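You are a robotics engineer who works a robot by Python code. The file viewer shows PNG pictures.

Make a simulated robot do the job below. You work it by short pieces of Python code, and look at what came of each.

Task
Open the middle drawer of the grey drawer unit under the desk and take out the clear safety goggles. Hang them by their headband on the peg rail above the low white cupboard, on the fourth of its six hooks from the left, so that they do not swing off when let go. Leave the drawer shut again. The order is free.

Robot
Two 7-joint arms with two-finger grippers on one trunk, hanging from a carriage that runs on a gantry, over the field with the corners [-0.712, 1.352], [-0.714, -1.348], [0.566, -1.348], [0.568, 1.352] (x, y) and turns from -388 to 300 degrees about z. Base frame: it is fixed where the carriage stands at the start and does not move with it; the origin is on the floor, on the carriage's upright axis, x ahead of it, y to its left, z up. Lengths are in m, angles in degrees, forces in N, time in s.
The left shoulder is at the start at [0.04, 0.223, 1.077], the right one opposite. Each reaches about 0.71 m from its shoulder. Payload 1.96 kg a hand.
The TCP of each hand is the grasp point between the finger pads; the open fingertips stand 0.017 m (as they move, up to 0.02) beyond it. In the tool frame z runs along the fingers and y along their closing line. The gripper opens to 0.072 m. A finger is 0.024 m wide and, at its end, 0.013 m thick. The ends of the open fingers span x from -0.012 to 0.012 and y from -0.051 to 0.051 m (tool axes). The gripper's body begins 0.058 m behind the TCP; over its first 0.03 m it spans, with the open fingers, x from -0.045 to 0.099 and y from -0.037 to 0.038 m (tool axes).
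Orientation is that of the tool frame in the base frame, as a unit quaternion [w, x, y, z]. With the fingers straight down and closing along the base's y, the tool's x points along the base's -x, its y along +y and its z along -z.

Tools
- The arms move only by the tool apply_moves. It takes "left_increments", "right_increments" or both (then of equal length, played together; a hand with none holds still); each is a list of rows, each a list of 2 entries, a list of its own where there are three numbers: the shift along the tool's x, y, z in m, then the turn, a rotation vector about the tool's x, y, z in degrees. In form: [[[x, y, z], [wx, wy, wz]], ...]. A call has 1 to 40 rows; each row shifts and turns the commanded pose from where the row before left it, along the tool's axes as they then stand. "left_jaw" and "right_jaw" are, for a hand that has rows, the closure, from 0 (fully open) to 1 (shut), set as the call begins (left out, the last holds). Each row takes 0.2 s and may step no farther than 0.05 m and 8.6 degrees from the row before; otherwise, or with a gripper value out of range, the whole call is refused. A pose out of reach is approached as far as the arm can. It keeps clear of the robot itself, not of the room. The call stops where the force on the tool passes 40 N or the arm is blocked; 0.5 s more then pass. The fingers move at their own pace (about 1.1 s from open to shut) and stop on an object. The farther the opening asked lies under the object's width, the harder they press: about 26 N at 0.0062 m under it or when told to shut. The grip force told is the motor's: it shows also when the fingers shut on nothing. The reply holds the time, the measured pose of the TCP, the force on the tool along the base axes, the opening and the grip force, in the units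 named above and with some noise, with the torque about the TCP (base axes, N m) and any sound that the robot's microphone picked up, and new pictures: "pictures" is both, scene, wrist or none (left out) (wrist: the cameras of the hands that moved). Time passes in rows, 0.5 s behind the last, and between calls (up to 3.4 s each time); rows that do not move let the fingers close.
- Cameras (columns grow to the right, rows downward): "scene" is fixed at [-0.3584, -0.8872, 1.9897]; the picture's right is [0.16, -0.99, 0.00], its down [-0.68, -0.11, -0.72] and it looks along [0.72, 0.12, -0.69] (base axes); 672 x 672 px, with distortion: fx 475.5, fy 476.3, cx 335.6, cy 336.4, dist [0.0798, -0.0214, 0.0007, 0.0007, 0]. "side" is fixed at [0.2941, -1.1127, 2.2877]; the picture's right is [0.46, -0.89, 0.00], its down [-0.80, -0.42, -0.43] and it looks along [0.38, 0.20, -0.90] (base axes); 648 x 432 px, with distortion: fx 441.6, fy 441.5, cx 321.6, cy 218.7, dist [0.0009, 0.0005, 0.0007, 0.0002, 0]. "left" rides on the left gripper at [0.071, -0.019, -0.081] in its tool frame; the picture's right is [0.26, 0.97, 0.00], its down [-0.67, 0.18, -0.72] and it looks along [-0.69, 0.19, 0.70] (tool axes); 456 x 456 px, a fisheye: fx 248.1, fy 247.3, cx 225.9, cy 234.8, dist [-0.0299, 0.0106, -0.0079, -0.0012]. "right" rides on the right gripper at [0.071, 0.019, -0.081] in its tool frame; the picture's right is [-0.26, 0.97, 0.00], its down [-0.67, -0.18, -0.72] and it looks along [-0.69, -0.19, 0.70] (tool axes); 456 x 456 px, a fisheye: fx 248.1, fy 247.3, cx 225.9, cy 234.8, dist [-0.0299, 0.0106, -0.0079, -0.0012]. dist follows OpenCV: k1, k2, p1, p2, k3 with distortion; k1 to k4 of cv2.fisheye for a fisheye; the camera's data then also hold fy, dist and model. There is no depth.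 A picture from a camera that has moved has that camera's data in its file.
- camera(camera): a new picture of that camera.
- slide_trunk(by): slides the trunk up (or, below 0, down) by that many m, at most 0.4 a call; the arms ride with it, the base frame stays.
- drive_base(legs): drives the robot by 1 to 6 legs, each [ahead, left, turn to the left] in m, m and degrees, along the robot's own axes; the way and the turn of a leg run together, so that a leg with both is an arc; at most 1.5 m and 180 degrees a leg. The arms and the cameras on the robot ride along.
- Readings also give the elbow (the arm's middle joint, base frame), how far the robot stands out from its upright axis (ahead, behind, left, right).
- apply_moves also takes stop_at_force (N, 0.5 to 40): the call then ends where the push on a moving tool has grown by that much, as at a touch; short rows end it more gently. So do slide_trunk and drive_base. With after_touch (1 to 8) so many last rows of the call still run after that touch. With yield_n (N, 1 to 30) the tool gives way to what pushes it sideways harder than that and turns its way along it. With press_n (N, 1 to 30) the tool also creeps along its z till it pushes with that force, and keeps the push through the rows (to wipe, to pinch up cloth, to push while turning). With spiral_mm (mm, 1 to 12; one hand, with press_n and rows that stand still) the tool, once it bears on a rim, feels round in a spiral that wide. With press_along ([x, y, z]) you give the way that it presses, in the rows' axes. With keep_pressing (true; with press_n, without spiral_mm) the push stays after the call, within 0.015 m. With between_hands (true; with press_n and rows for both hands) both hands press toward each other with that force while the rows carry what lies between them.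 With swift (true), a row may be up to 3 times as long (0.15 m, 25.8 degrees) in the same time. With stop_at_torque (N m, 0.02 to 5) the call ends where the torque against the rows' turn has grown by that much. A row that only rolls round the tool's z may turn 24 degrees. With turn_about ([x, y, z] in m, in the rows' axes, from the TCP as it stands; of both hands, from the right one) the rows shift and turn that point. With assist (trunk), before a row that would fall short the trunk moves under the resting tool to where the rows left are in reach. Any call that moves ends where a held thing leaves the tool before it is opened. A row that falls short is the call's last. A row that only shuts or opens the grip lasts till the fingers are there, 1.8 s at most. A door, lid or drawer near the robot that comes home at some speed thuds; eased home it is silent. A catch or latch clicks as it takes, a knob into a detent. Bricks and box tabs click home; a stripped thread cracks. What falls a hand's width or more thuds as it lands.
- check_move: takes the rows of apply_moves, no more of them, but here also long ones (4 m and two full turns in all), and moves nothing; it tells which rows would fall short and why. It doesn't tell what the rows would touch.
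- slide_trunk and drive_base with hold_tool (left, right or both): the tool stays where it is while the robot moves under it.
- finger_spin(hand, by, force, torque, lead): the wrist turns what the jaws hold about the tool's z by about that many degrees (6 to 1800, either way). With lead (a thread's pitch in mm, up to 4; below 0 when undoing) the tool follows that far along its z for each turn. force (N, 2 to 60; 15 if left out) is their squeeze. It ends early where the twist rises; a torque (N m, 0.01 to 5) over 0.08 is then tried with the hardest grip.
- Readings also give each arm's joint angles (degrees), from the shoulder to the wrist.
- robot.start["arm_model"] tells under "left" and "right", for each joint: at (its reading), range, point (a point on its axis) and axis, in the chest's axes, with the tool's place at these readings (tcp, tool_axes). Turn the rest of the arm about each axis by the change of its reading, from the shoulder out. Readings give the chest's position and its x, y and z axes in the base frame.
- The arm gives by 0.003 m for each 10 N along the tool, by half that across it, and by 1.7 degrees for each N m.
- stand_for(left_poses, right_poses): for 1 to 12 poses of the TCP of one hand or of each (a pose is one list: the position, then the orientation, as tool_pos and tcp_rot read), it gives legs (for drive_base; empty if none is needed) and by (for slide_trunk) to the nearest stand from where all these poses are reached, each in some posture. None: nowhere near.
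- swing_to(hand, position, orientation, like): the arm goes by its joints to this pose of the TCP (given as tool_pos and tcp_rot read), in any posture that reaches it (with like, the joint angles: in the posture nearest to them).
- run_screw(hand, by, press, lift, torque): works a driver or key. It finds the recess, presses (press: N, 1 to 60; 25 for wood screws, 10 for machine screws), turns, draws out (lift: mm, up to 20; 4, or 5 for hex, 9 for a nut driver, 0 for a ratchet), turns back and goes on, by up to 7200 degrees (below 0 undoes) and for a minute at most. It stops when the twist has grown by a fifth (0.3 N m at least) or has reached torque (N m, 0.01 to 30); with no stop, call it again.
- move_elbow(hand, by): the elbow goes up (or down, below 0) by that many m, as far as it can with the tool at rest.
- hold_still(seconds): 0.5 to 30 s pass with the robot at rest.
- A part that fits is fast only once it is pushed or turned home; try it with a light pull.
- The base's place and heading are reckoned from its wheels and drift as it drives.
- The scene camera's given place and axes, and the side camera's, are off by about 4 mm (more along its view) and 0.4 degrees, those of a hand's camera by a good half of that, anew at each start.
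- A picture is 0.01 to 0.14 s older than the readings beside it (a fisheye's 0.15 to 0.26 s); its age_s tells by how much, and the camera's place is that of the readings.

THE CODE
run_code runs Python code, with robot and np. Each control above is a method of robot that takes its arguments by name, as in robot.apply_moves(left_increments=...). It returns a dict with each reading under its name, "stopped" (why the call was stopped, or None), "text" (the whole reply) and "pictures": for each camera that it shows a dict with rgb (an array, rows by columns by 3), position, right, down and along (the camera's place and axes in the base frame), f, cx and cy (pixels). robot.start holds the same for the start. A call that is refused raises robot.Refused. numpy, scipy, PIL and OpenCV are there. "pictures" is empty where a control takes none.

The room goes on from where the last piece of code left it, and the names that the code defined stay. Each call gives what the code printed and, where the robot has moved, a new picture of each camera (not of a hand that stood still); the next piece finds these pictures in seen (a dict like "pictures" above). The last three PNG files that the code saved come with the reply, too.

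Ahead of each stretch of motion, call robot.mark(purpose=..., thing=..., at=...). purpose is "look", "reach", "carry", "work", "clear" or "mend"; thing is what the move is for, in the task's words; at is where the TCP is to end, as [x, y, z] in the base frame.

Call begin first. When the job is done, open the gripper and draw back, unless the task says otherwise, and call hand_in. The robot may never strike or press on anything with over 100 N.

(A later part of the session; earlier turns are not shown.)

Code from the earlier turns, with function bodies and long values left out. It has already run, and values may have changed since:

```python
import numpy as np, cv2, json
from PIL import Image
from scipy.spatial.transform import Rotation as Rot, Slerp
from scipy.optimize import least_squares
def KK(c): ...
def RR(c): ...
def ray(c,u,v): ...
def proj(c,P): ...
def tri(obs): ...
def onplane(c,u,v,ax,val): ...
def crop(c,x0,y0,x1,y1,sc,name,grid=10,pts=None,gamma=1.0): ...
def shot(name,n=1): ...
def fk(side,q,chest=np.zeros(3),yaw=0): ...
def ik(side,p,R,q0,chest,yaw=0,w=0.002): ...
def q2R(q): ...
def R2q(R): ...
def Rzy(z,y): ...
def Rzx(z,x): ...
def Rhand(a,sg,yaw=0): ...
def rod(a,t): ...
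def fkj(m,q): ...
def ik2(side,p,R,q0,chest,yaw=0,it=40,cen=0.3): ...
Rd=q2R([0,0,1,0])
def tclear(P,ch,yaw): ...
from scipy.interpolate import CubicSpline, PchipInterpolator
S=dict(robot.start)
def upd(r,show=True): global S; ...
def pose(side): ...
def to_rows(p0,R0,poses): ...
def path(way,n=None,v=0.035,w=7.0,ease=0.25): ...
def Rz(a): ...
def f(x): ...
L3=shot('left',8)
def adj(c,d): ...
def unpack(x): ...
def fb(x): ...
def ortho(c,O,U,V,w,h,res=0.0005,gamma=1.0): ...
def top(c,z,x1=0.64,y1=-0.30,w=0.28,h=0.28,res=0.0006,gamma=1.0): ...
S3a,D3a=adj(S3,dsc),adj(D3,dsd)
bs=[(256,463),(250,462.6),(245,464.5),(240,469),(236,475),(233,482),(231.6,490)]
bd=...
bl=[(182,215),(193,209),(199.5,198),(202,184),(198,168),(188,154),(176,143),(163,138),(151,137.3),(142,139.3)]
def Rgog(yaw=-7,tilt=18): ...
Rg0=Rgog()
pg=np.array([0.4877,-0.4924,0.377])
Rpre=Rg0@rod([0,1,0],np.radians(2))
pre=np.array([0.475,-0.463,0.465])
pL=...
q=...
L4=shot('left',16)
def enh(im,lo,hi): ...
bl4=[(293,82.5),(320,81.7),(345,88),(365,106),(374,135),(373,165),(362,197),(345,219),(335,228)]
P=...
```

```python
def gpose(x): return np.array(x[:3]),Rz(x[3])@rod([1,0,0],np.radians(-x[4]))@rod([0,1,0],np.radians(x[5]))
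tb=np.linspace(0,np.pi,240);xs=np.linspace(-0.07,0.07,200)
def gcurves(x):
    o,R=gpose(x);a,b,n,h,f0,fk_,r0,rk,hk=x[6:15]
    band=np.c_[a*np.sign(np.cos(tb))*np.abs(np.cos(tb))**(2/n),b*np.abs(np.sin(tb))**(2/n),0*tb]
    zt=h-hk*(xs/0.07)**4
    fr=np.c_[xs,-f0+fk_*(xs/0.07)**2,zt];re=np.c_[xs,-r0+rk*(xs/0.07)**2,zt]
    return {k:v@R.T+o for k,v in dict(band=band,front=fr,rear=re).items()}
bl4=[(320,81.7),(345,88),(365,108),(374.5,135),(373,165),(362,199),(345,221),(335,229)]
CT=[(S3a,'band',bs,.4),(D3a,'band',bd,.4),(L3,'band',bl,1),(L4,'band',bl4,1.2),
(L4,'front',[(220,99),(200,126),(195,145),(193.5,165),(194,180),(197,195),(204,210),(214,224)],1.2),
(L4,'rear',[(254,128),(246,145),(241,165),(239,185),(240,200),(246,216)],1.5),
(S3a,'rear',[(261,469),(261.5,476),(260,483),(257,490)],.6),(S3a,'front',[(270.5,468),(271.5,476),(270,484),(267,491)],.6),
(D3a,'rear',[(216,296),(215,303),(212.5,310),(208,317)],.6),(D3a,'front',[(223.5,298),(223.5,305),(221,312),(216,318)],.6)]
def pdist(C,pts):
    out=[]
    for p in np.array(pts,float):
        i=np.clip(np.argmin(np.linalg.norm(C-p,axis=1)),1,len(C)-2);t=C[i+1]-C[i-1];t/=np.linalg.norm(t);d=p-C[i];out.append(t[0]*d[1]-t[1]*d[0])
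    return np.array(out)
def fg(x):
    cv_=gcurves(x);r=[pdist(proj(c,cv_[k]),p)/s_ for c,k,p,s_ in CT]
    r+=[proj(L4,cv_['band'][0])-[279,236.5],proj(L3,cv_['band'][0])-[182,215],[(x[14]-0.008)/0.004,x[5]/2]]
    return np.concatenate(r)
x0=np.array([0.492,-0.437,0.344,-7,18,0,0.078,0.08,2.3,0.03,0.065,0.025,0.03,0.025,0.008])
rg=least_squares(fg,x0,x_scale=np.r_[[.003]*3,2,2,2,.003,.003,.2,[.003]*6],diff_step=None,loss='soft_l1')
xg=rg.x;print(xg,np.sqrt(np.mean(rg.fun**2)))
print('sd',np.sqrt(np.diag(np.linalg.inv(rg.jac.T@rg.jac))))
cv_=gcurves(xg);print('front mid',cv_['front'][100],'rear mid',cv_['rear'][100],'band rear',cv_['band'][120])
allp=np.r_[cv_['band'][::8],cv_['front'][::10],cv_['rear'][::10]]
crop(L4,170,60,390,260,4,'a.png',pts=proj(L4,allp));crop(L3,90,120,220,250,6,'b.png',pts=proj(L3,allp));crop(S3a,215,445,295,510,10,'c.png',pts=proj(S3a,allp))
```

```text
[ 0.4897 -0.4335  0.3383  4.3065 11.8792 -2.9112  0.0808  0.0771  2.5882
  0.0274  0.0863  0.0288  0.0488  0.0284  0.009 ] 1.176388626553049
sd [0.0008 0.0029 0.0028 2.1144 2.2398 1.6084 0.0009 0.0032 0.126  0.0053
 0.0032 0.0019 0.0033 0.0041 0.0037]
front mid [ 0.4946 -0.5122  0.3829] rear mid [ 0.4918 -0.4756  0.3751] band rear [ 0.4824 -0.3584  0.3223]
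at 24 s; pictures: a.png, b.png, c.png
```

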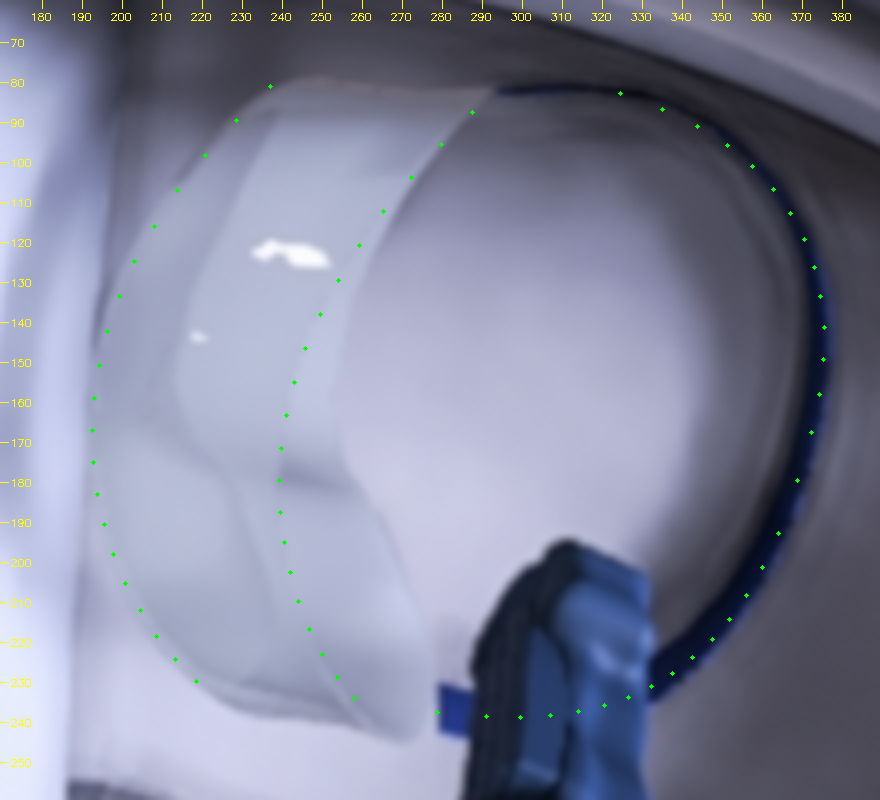

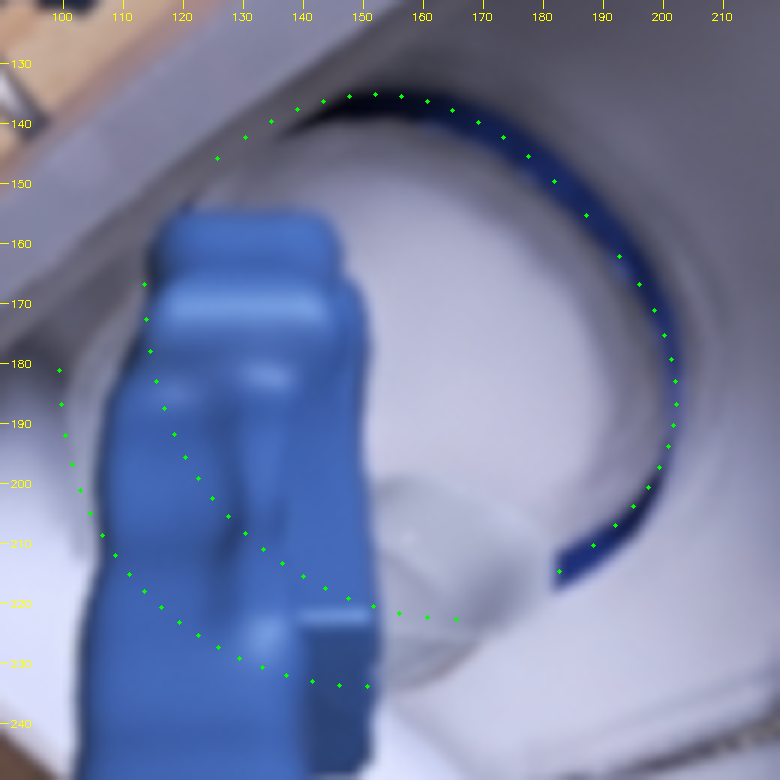

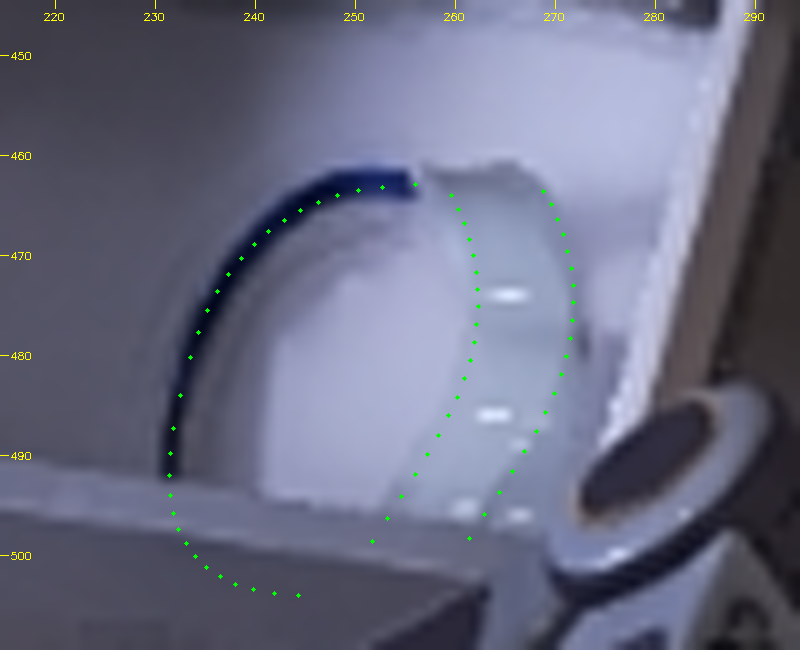

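```python
def fg2(x):
    cv_=gcurves(x);r=[pdist(proj(c,cv_[k]),p)/s_ for c,k,p,s_ in CT]
    r+=[proj(L4,cv_['band'][0])-[279,236.5],proj(L3,cv_['band'][0])-[182,215],(proj(L4,cv_['band'][-1])-[293,82.5])/2,(proj(D3a,cv_['band'][-1])-[200.8,322.3])/.6,[(x[14]-0.008)/0.004,x[5]/.3]]
    return np.concatenate(r)
rg2=least_squares(fg2,x0,x_scale=np.r_[[.003]*3,2,2,2,.003,.003,.2,[.003]*6])
xg2=rg2.x;print(xg2,np.sqrt(np.mean(rg2.fun**2)));print(rg2.fun.round(1))
cv2_=gcurves(xg2);print('front mid',cv2_['front'][100],'rear mid',cv2_['rear'][100],'band rear',cv2_['band'][120])
def tiltview(c,off,tilt=14,res=0.0004):
    R=rod([1,0,0],np.radians(-tilt));o=np.array([0.49,-0.437,0.341])+R[:,2]*off
    a=ortho(c,o+R[:,0]*0.11+R[:,1]*0.1,-R[:,1],-R[:,0],0.22,0.22,res).copy()
    for k in np.arange(0.01,0.22,0.02):
        cv2.line(a,(0,int(k/res)),(8,int(k/res)),(255,255,0),1);cv2.putText(a,'%.2f'%(0.6-k),(10,int(k/res)+4),0,.35,(255,255,0),1)
    return a
Image.fromarray(np.hstack([tiltview(L4,0),tiltview(L4,0.029)])).save('a.png')
Image.fromarray(np.hstack([tiltview(D3a,0),tiltview(D3a,0.029)])).save('b.png')
print([onplane(L4,243,v,2,0.347) for v in(165,172,180)])
```

```text
[ 0.4918 -0.4391  0.3425  8.8963 14.0448  0.0366  0.0802  0.0836  2.8221
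  0.0223  0.0804  0.0273  0.0431  0.029   0.01  ] 1.2447472359199354
[-0.6  3.   2.4 -0.6 -1.7  0.   0.3 -0.6  2.6  0.2 -1.1 -0.6 -0.5  0.1
  0.4 -0.7 -3.5 -0.8  2.2  0.4 -1.2 -0.   1.7  1.9 -0.  -1.3 -1.6  1.3
  3.2  0.6 -0.2  0.4 -0.  -1.2 -0.5 -0.6  2.4  0.9 -0.5 -0.6 -0.5 -1.1
 -1.3  0.1  0.2 -0.2  0.5  1.4  1.3 -0.7 -1.4 -1.2 -0.7 -0.9 -0.4  0.7
  1.2 -1.  -1.4 -0.9  0.5 -0.6  0.7  0.9 -0.  -0.6  1.8  1.   0.2  1.6
 -1.6 -0.1  2.6  0.5  0.1]
front mid [ 0.5034 -0.5108  0.3837] rear mid [ 0.4978 -0.475   0.3746] band rear [ 0.477  -0.3593  0.3223]
[array([ 0.4986, -0.4788,  0.347 ]), array([ 0.5055, -0.4775,  0.347 ]), array([ 0.5136, -0.476 ,  0.347 ])]
at 24 s; pictures: a.png, b.png
```

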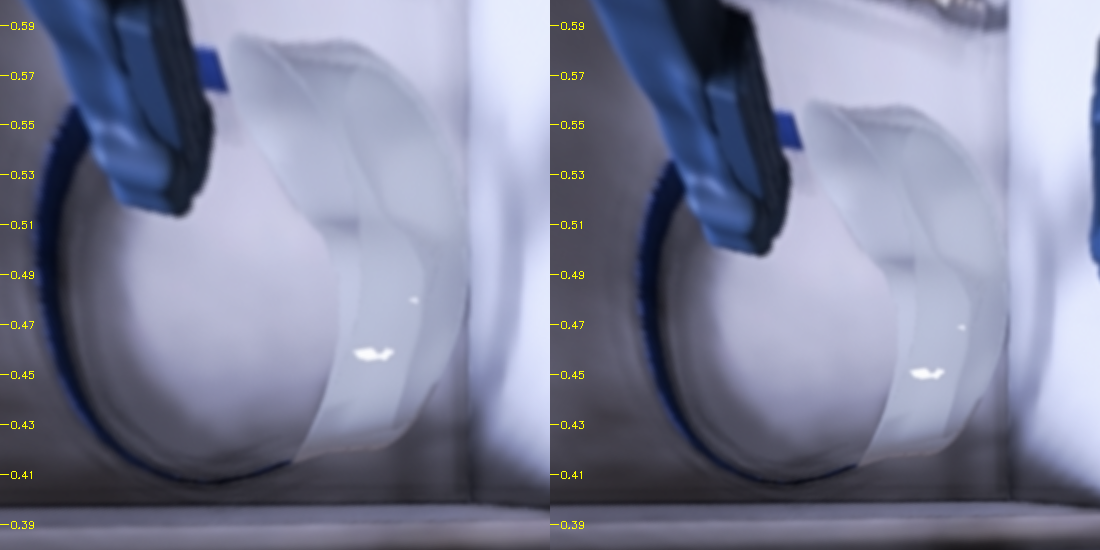

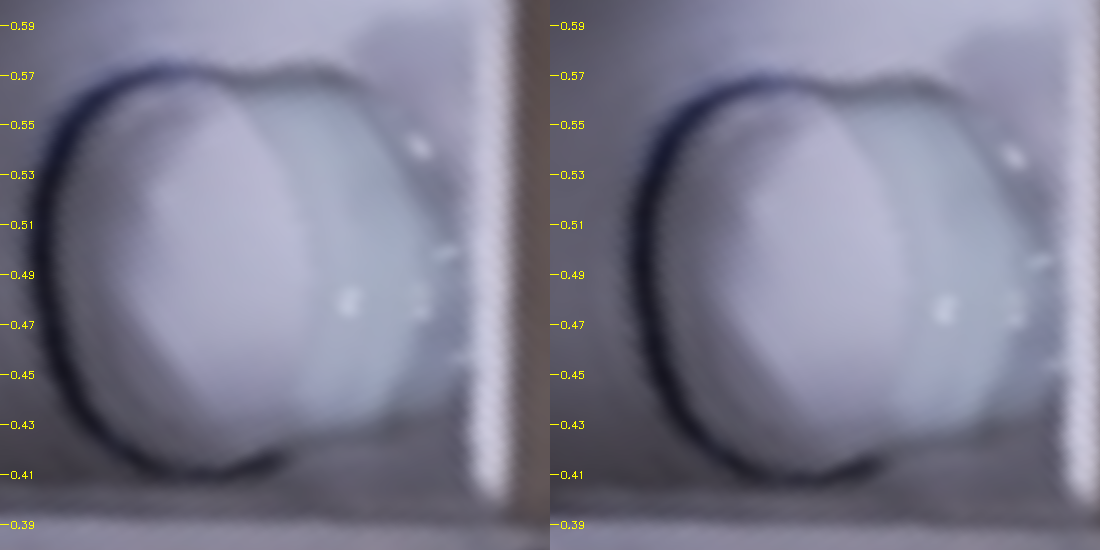

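```python
pp,Rp=pose('left')
tp=[pp+Rp@[0.012,s_*y_,0.017] for s_ in(1,-1) for y_ in(0.038,0.051)]
print('tips',proj(L4,tp))
og,Gg=gpose(xg2)
Rg0=Rgog(8.5,14);Rg=Rg0@rod([0,1,0],np.radians(4));print(Rg)
ey,ez=Rg0[:,1],-Rg0[:,2]
fm=np.array([0.5025,-0.511,0.384])
opening=0.049
pg=fm+ey*(opening/2-0.003)-ez*0.006;print(pg,'outer tip',pg+Rg@[0.012,-(opening/2+.017),.019],pg+Rg@[-0.012,-(opening/2+.017),.019],'cam',pg+Rg@[.103,-.02,-.088],pg+Rg@[.09,-.0,-.062])
mid=pg+ez*0.037
pL=path([pose('left'),(mid,Rg)],v=0.02,w=4,ease=.35)
print(robot.check_move(left_increments=to_rows(*pose('left'),pL+[(pg,Rg)]))['text'])
robot.mark(purpose='reach',thing='clear safety goggles',at=pg.tolist())
r=upd(robot.apply_moves(left_increments=to_rows(*pose('left'),pL),left_jaw=1-opening/0.0722))
L5=shot('left',8)
allp=np.r_[cv2_['band'][::8],cv2_['front'][::10],cv2_['rear'][::10]]
crop(L5,110,50,350,320,4,'a.png',pts=proj(L5,allp),gamma=1.2)
```

```text
tips [[301.4743 196.8392]
 [322.2529 202.8417]
 [149.783  162.4486]
 [123.7084 158.1795]]
[[-0.9891 -0.1434 -0.0333]
 [-0.1308  0.9596 -0.249 ]
 [ 0.0677 -0.2419 -0.9679]]
[ 0.4996 -0.4918  0.373 ] outer tip [ 0.4931 -0.5379  0.3654] [ 0.5168 -0.5348  0.3638] cam [ 0.4036 -0.5026  0.47  ] [ 0.4127 -0.4881  0.4391]
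every row is in reach
clock: 25.8
left_tool_pos: [0.4983, -0.4824, 0.4106]
left_tcp_rot: [-0.027, -0.07, 0.99, -0.122]
left_contact_force: [0.5, -0.3, -0.8]
left_wrist_torque: [0.02, -0.01, 0.0]
left_gripper_width: 0.0489
left_finger_force: 0.0
left_joint angles: [99.2, -4.9, 55.9, 66.2, 45.5, -24.9, 7.4]
left_elbow: [0.3915, -0.2551, 0.7215]
right_tool_pos: [0.3249, -0.3965, 0.3716]
right_tcp_rot: [-0.416, 0.657, -0.574, 0.255]
right_contact_force: [3.4, 1.4, 2.8]
right_wrist_torque: [-0.01, -0.05, 0.0]
right_gripper_width: 0.0112
right_finger_force: 25.8
right_joint angles: [70.7, 0.2, 52.0, 120.4, 35.0, 94.6, -109.8]
right_elbow: [0.3146, -0.6247, 0.5937]
left joints allow a turn about the tool's z of: [220.0, -200.0]
trunk travel left (down, up): [-0.02, 0.82]
robot x, y, heading: [0.0716, -0.3844, -9.1]
stands out: [0.485, 0.094, 0.282, 0.285]
chest position: [0.0725, -0.3836, 0.6961]
chest axes: [[0.9876, -0.1572, 0.0007], [0.1572, 0.9876, 0.0003], [-0.0007, -0.0002, 1.0]]
at 26 s; pictures: scene, left, side, a.png
```

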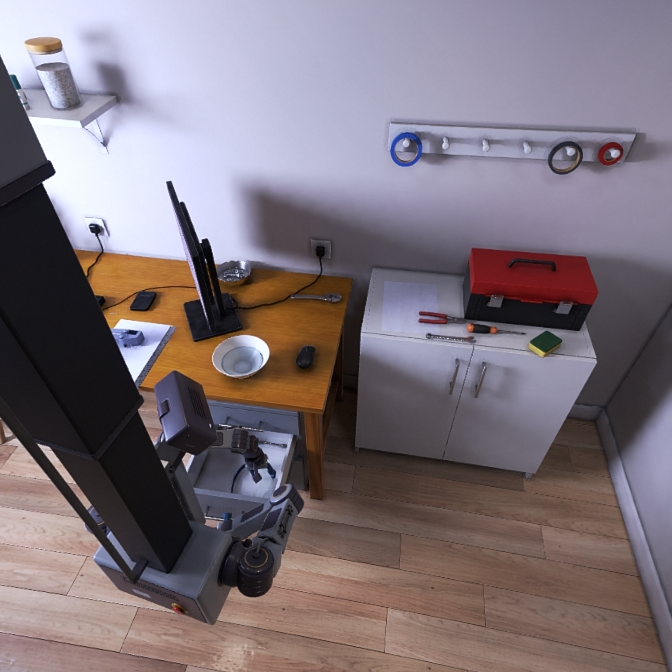

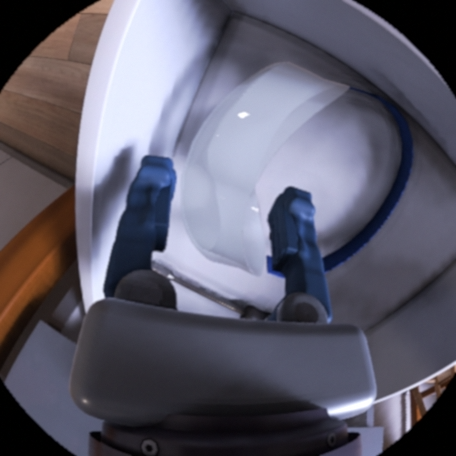

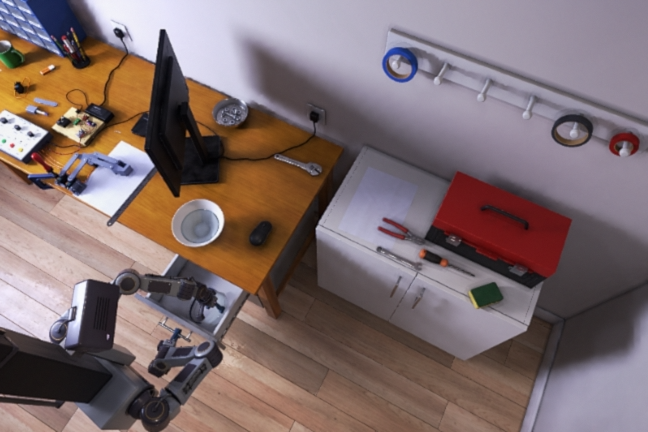

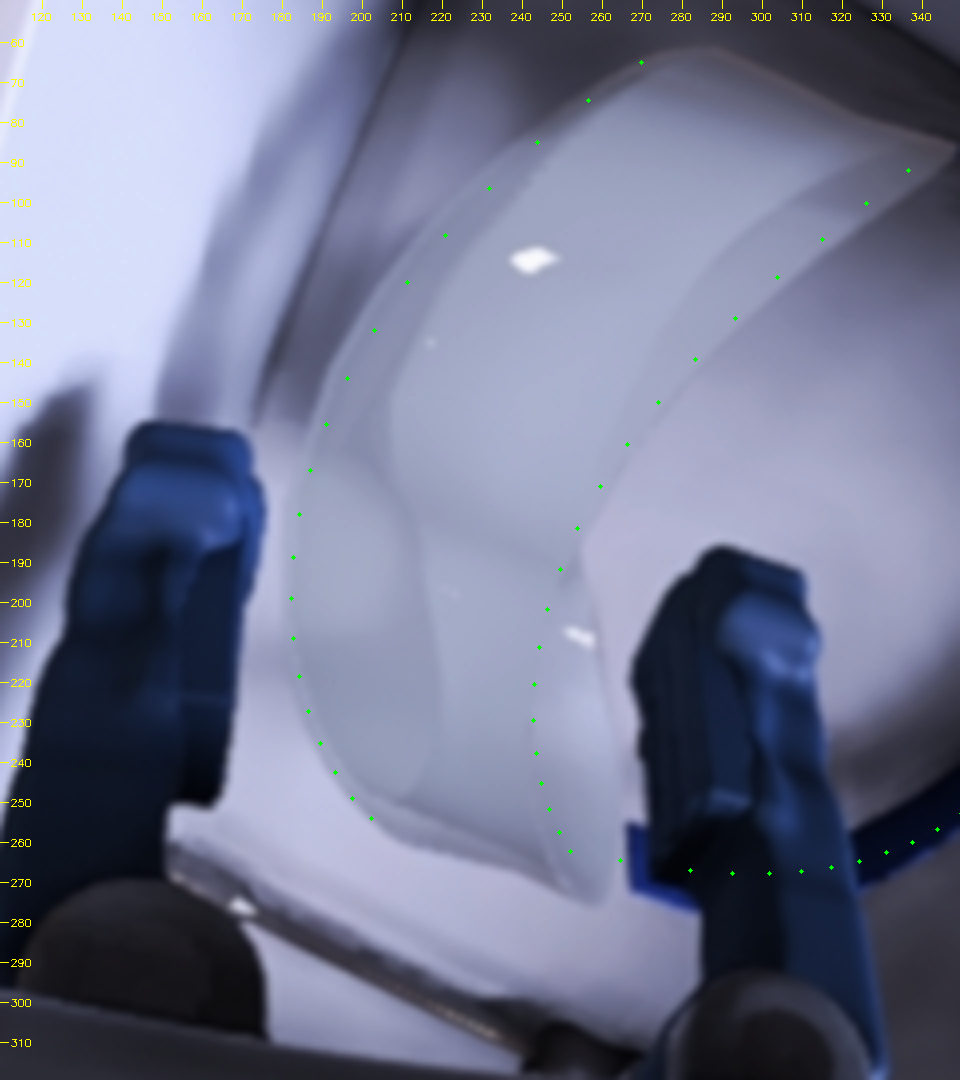

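```python
CT2=CT+[(L5,'front',[(243,83),(220,105),(201,129),(189,152),(182.5,176),(180,198),(182,220),(189,240)],1.0),
        (L5,'rear',[(316,112),(294,132),(275,152),(261,173),(245,212),(242.5,230),(245,252)],1.2)]
CT_old=CT;CT=CT2
rg3=least_squares(fg2,xg2,x_scale=np.r_[[.003]*3,2,2,2,.003,.003,.2,[.003]*6],loss='soft_l1')
xg3=rg3.x;print(xg3,np.sqrt(np.mean(rg3.fun**2)))
cv3=gcurves(xg3);print('front mid',cv3['front'][100],'rear mid',cv3['rear'][100],'band rear',cv3['band'][120])
pp,Rp=pose('left')
print('in tool',Rp.T@(cv3['front'][100]-pp),Rp.T@(cv3['rear'][100]-pp))
print('wall floor edge',[onplane(L5,u,v,2,0.313) for u,v in[(207,62),(188,112),(174,150),(152,255)]])
print('tips',proj(L5,[pp+Rp@[0.012,s_*y_,0.019] for s_ in(1,-1) for y_ in(0.0245,0.0285,0.0415)]))
```

```text
[ 0.4919 -0.4393  0.3393  8.3922 11.3162 -0.0295  0.0809  0.0828  2.7455
  0.0293  0.081   0.0267  0.0421  0.0279  0.0089] 1.2607008888169247
front mid [ 0.5029 -0.5121  0.3839] rear mid [ 0.4974 -0.4744  0.3763] band rear [ 0.4779 -0.3593  0.323 ]
in tool [-0.0025 -0.0229  0.033 ] [-0.0026  0.0159  0.0313]
wall floor edge [array([ 0.4464, -0.5432,  0.313 ]), array([ 0.4899, -0.5414,  0.313 ]), array([ 0.5262, -0.5411,  0.313 ]), array([ 0.6626, -0.5292,  0.313 ])]
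tips [[277.7667 188.9706]
 [284.9299 190.8947]
 [306.9218 197.0441]
 [179.7134 166.3973]
 [171.4067 164.8032]
 [144.8525 160.0437]]
at 26 s; pictures: none, as the robot has not moved
```

```python
d=np.array([-0.002,-0.0005,0.038]);fr=np.array([.12,.14,.14,.14,.14,.12,.12,.08])
r=upd(robot.apply_moves(left_increments=[[(d*k).tolist(),[0,0,0]] for k in fr],stop_at_force=5),False)
print(r['stopped'],r['left_tool_pos'],r['left_contact_force'])
L6=shot('left',2)
if not r['stopped']:
    r=upd(robot.apply_moves(left_increments=[[[0,0,0],[0,0,0]]],left_jaw=1-0.028/0.0722))
L7=shot('left',6)
Image.fromarray(np.hstack([L6['rgb'],L7['rgb']])).resize((1368,684),Image.BICUBIC).save('a.png')
```

```text
stopped in row 8 (left hand): the force on the tool changed by as much as was asked; the commanded pose now lies on the row's line, as far along as the tool got [0.498, -0.4925, 0.3749] [0.3, -0.6, -0.4]
at 28 s; pictures: scene, left, side, a.png
```

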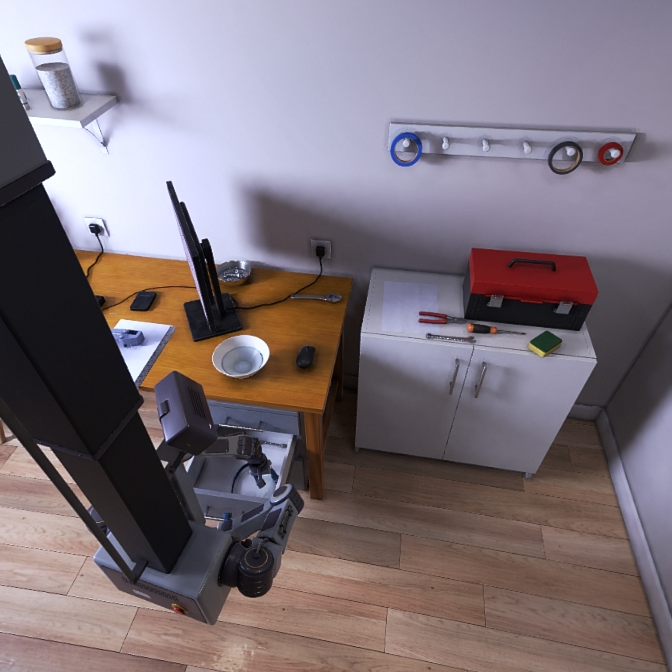

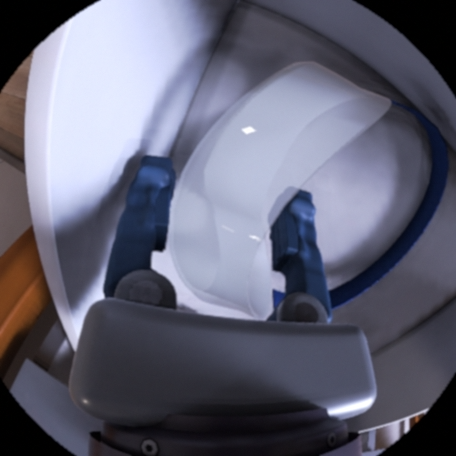

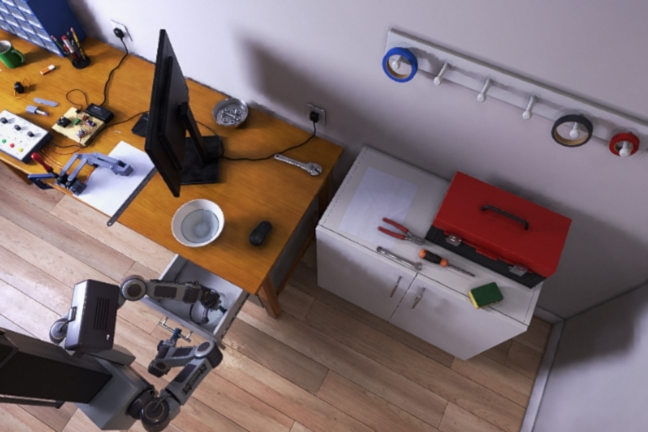

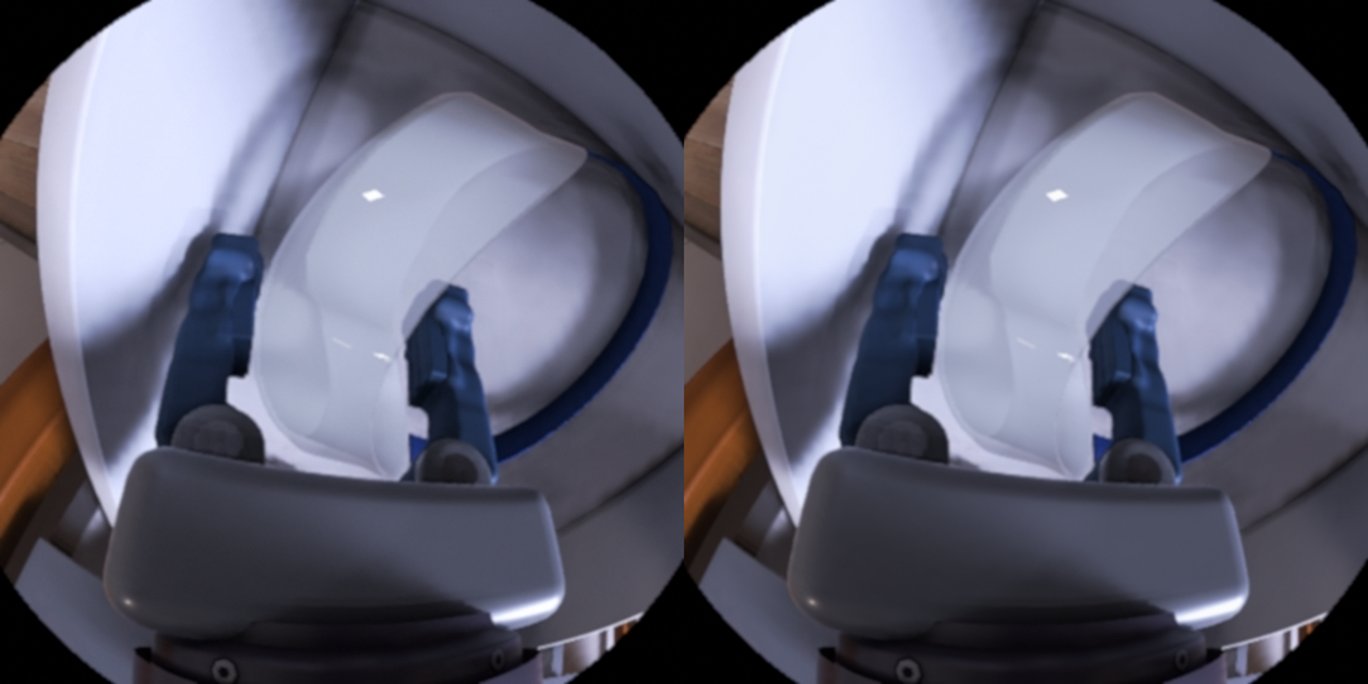

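```python
r=upd(robot.apply_moves(left_increments=[[[0,0,0],[0,0,0]]],left_jaw=1-0.026/0.0722))
L7=shot('left',6)
crop(L7,90,40,456,340,3,'a.png',grid=20,gamma=1.1)
```

```text
clock: 29.2
left_tool_pos: [0.4982, -0.4918, 0.3747]
left_tcp_rot: [-0.026, -0.069, 0.99, -0.12]
left_contact_force: [1.1, -0.4, 1.8]
left_mean force: [0.23, 0.07, 0.56]
left_wrist_torque: [0.27, 0.11, 0.04]
left_gripper_width: 0.0481
left_finger_force: 25.1
left_joint angles: [93.6, -9.6, 52.3, 58.1, 42.9, -25.6, 6.2]
left_elbow: [0.3869, -0.2739, 0.6964]
right_tool_pos: [0.3248, -0.3955, 0.3715]
right_tcp_rot: [-0.416, 0.659, -0.573, 0.254]
right_contact_force: [1.6, 0.6, -0.1]
right_mean force: [1.43, 0.58, -0.23]
right_wrist_torque: [0.0, -0.05, -0.03]
right_gripper_width: 0.0112
right_finger_force: 25.4
right_joint angles: [70.8, 0.2, 52.1, 120.4, 35.0, 94.3, -109.8]
right_elbow: [0.3171, -0.6285, 0.5953]
left joints allow a turn about the tool's z of: [220.0, -220.0]
trunk travel left (down, up): [-0.02, 0.82]
robot x, y, heading: [0.0716, -0.3844, -9.1]
stands out: [0.487, 0.094, 0.281, 0.286]
chest position: [0.0724, -0.3849, 0.6956]
chest axes: [[0.9876, -0.1573, 0.0003], [0.1573, 0.9876, 0.0001], [-0.0003, 0.0, 1.0]]
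at 29 s; pictures: scene, side, a.png
```

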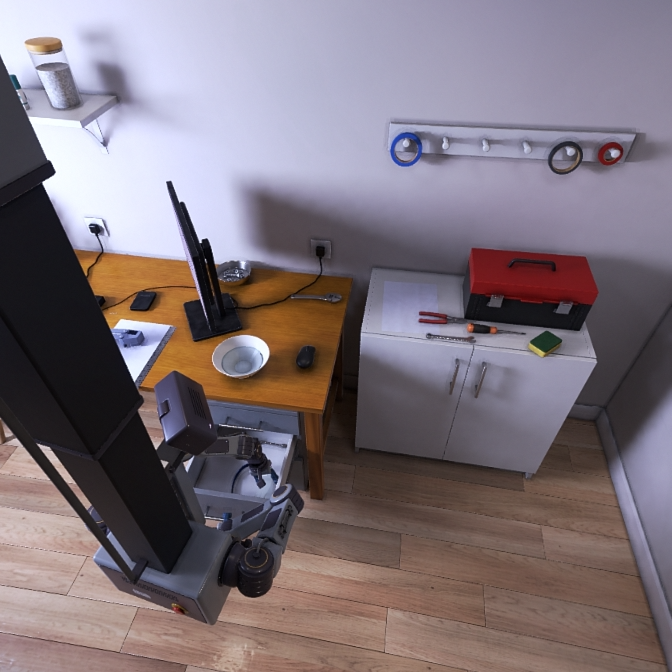

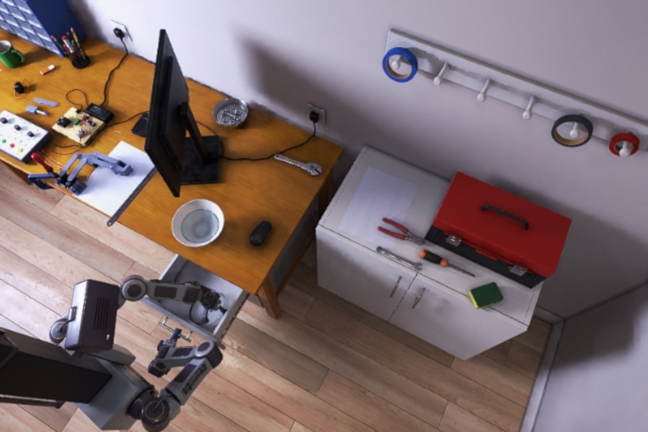

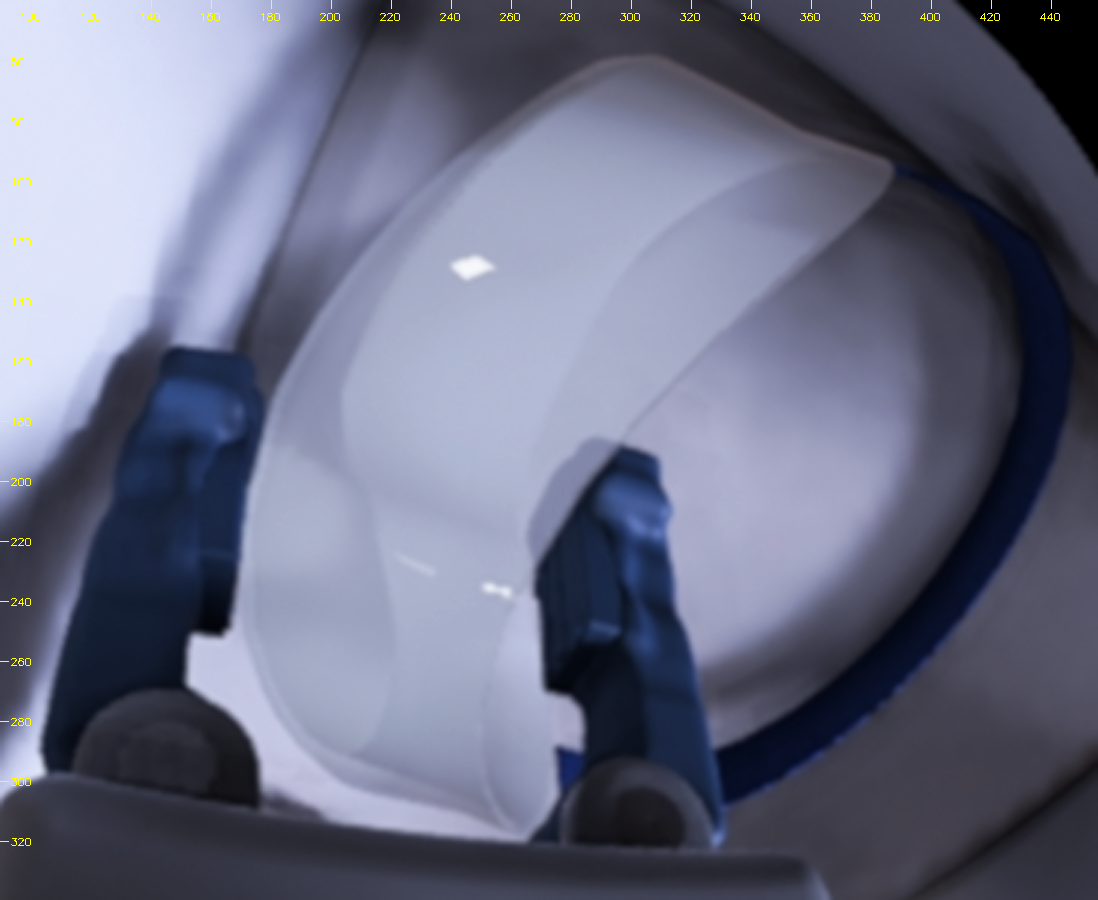

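```python
p_g,R_g=pose('left')
w1=(p_g+[0.002,0.012,0.04],R_g)
robot.mark(purpose='carry',thing='clear safety goggles',at=[0.42,-0.29,0.60])
pL=path([(p_g,R_g),w1],v=0.012,ease=.4)
r=upd(robot.apply_moves(left_increments=to_rows(p_g,R_g,pL)))
L8=shot('left',8)
crop(L8,90,40,456,340,3,'a.png',grid=20,gamma=1.1)
```

```text
clock: 31.7
left_tool_pos: [0.5003, -0.4798, 0.4129]
left_tcp_rot: [-0.025, -0.07, 0.99, -0.124]
left_contact_force: [-0.2, -0.4, -1.0]
left_wrist_torque: [-0.02, 0.03, 0.02]
left_gripper_width: 0.0462
left_finger_force: 25.4
left_joint angles: [100.0, -4.4, 55.4, 66.6, 44.8, -25.4, 7.5]
left_elbow: [0.3917, -0.2495, 0.7265]
right_tool_pos: [0.3247, -0.3955, 0.3715]
right_tcp_rot: [-0.416, 0.658, -0.574, 0.254]
right_contact_force: [1.1, 0.3, 0.1]
right_wrist_torque: [0.01, -0.05, 0.04]
right_gripper_width: 0.0112
right_finger_force: 26.1
right_joint angles: [70.8, 0.2, 52.1, 120.4, 35.0, 94.2, -109.8]
right_elbow: [0.3171, -0.6285, 0.5953]
left joints allow a turn about the tool's z of: [220.0, -200.0]
trunk travel left (down, up): [-0.02, 0.82]
robot x, y, heading: [0.0716, -0.3844, -9.1]
stands out: [0.487, 0.094, 0.282, 0.286]
chest position: [0.0723, -0.3849, 0.6956]
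chest axes: [[0.9876, -0.1573, 0.0003], [0.1573, 0.9876, 0.0001], [-0.0003, 0.0, 1.0]]
at 32 s; pictures: scene, left, side, a.png
```

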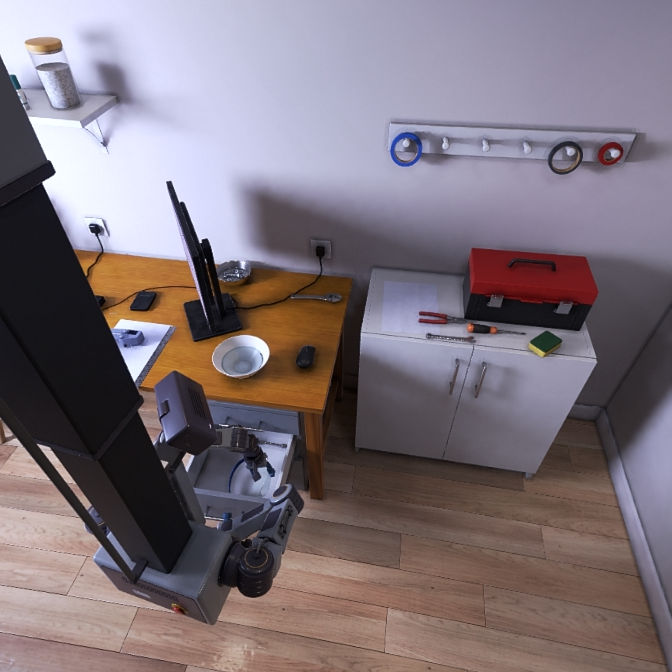

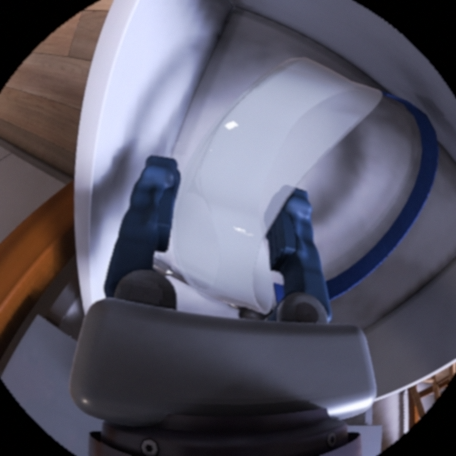

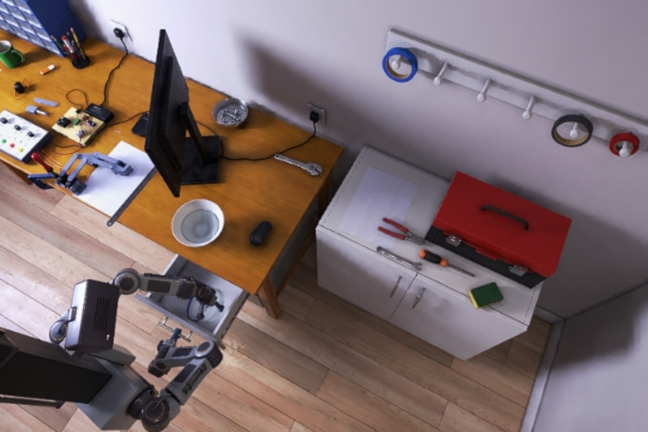

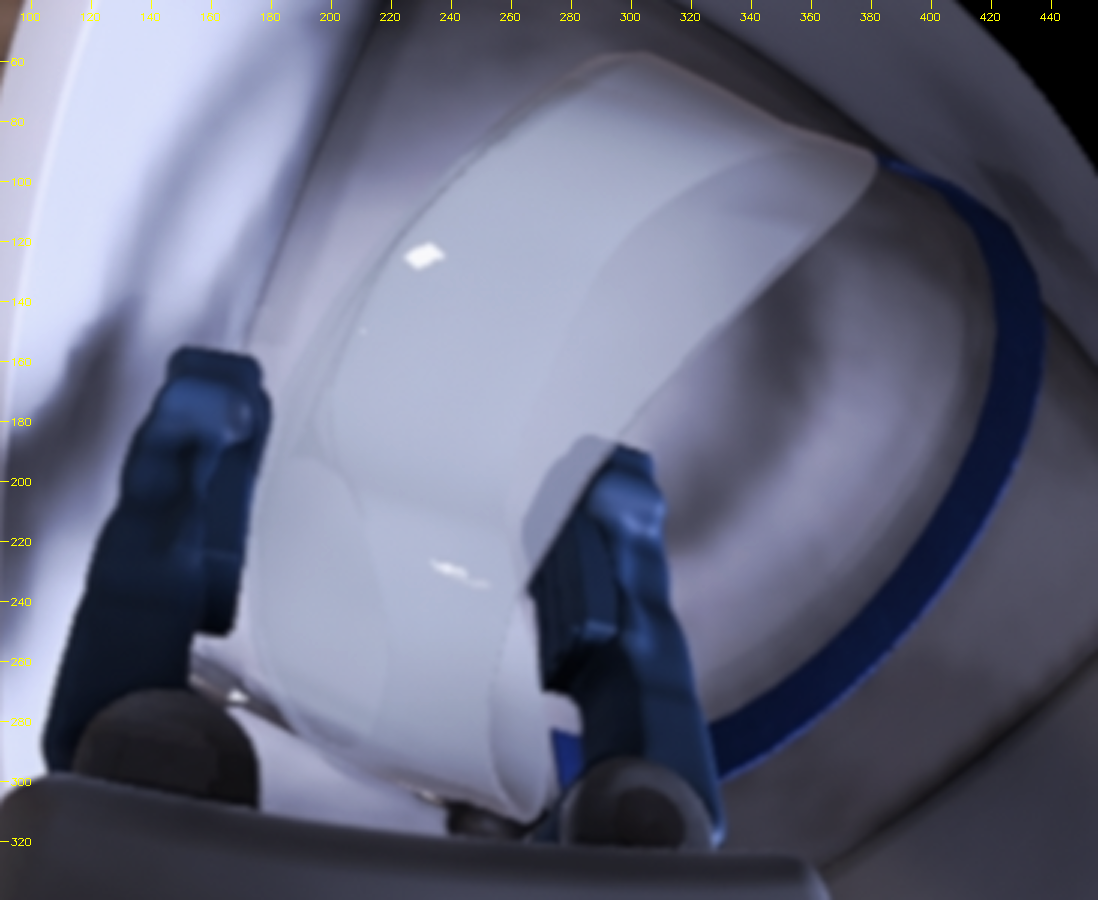

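```python
L9=shot('left',8);r=robot.camera(camera='left');print({k:v for k,v in r.items() if k not in('pictures',)})
print('diff',np.abs(L9['rgb'].astype(float)-L8['rgb']).mean(),np.abs(L9['rgb'].astype(float)-L8['rgb']).max())
def bandpts(c,seeds,half=14):
    """centre of the blue band across its run, near the seeds"""
    im=c['rgb'].astype(np.float32);b=(im[...,2]+4)/(im[...,0]+im[...,1]+8)
    out=[];seeds=np.array(seeds,float)
    for i,p in enumerate(seeds):
        t=seeds[min(i+1,len(seeds)-1)]-seeds[max(i-1,0)];t/=np.linalg.norm(t);n=np.array([-t[1],t[0]]);s_=np.linspace(-half,half,113)
        P=p+s_[:,None]*n;v=cv2.remap(b,P[:,:1].astype(np.float32),P[:,1:].astype(np.float32),cv2.INTER_LINEAR).ravel()
        m=v>0.6+0.25*(v.max()-0.6);out.append(p+n*(s_[m].min()+s_[m].max())/2 if m.any() else p)
    return np.array(out)
b9=bandpts(L9,[(396,98),(414,110),(426,128),(430,152),(425,184),(412,216),(392,243),(368,268),(342,284)])
CT=[(L9,'band',b9,1.0),
 (L9,'front',[(255,82),(230,106),(206,135),(189,165),(178,198),(174,226),(176,254),(184,274)],1.5),
 (L9,'rear',[(350,130),(322,154),(298,182),(280,208),(265,237),(256,262),(254,280)],1.5)]
def fh(x):
    xx=np.r_[x,xg3[6:]];cv_=gcurves(xx);r=[pdist(proj(c,cv_[k]),p)/s_ for c,k,p,s_ in CT]
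    r+=[(proj(L9,cv_['band'][-1])-[382,93])/2.5,(proj(L9,cv_['band'][0])-[275,293])/2.5]
    return np.concatenate(r)
rh=least_squares(fh,xg3[:6]+[0.002,0.012,0.036,0,5,0],x_scale=np.r_[[.003]*3,2,2,2],loss='soft_l1');print(rh.x,np.sqrt(np.mean(rh.fun**2)))
xh=np.r_[rh.x,xg3[6:]];oh,Gh=gpose(xh);pp,Rp=pose('left')
o_t=Rp.T@(oh-pp);G_t=Rp.T@Gh;cvh=gcurves(xh)
print(o_t,G_t);print('front',Rp.T@(cvh['front'][100]-pp),'rear',Rp.T@(cvh['rear'][100]-pp),'band',Rp.T@(cvh['band'][120]-pp))
crop(L9,130,40,456,340,3,'a.png',grid=20,pts=proj(L9,np.r_[cvh['band'][::8],cvh['front'][::10],cvh['rear'][::10]]))
crop(enh(L9['rgb'],90,200),150,160,330,290,6,'b.png')
```

```text
{'stopped': None, 'text': 'taken', 'taken': ''}
diff 6.316504437262748 16.0
[ 0.4878 -0.4335  0.377   5.0553 18.39   -4.0842] 1.7059285518661205
[0.0039 0.0549 0.0236] [[-0.9907 -0.0634  0.1202]
 [-0.054   0.9953  0.0802]
 [-0.1247  0.0729 -0.9895]]
front [ 0.0122 -0.0233 -0.0113] rear [ 0.0097  0.0153 -0.0085] band [0.0007 0.1375 0.0299]
at 32 s; pictures: a.png, b.png
```

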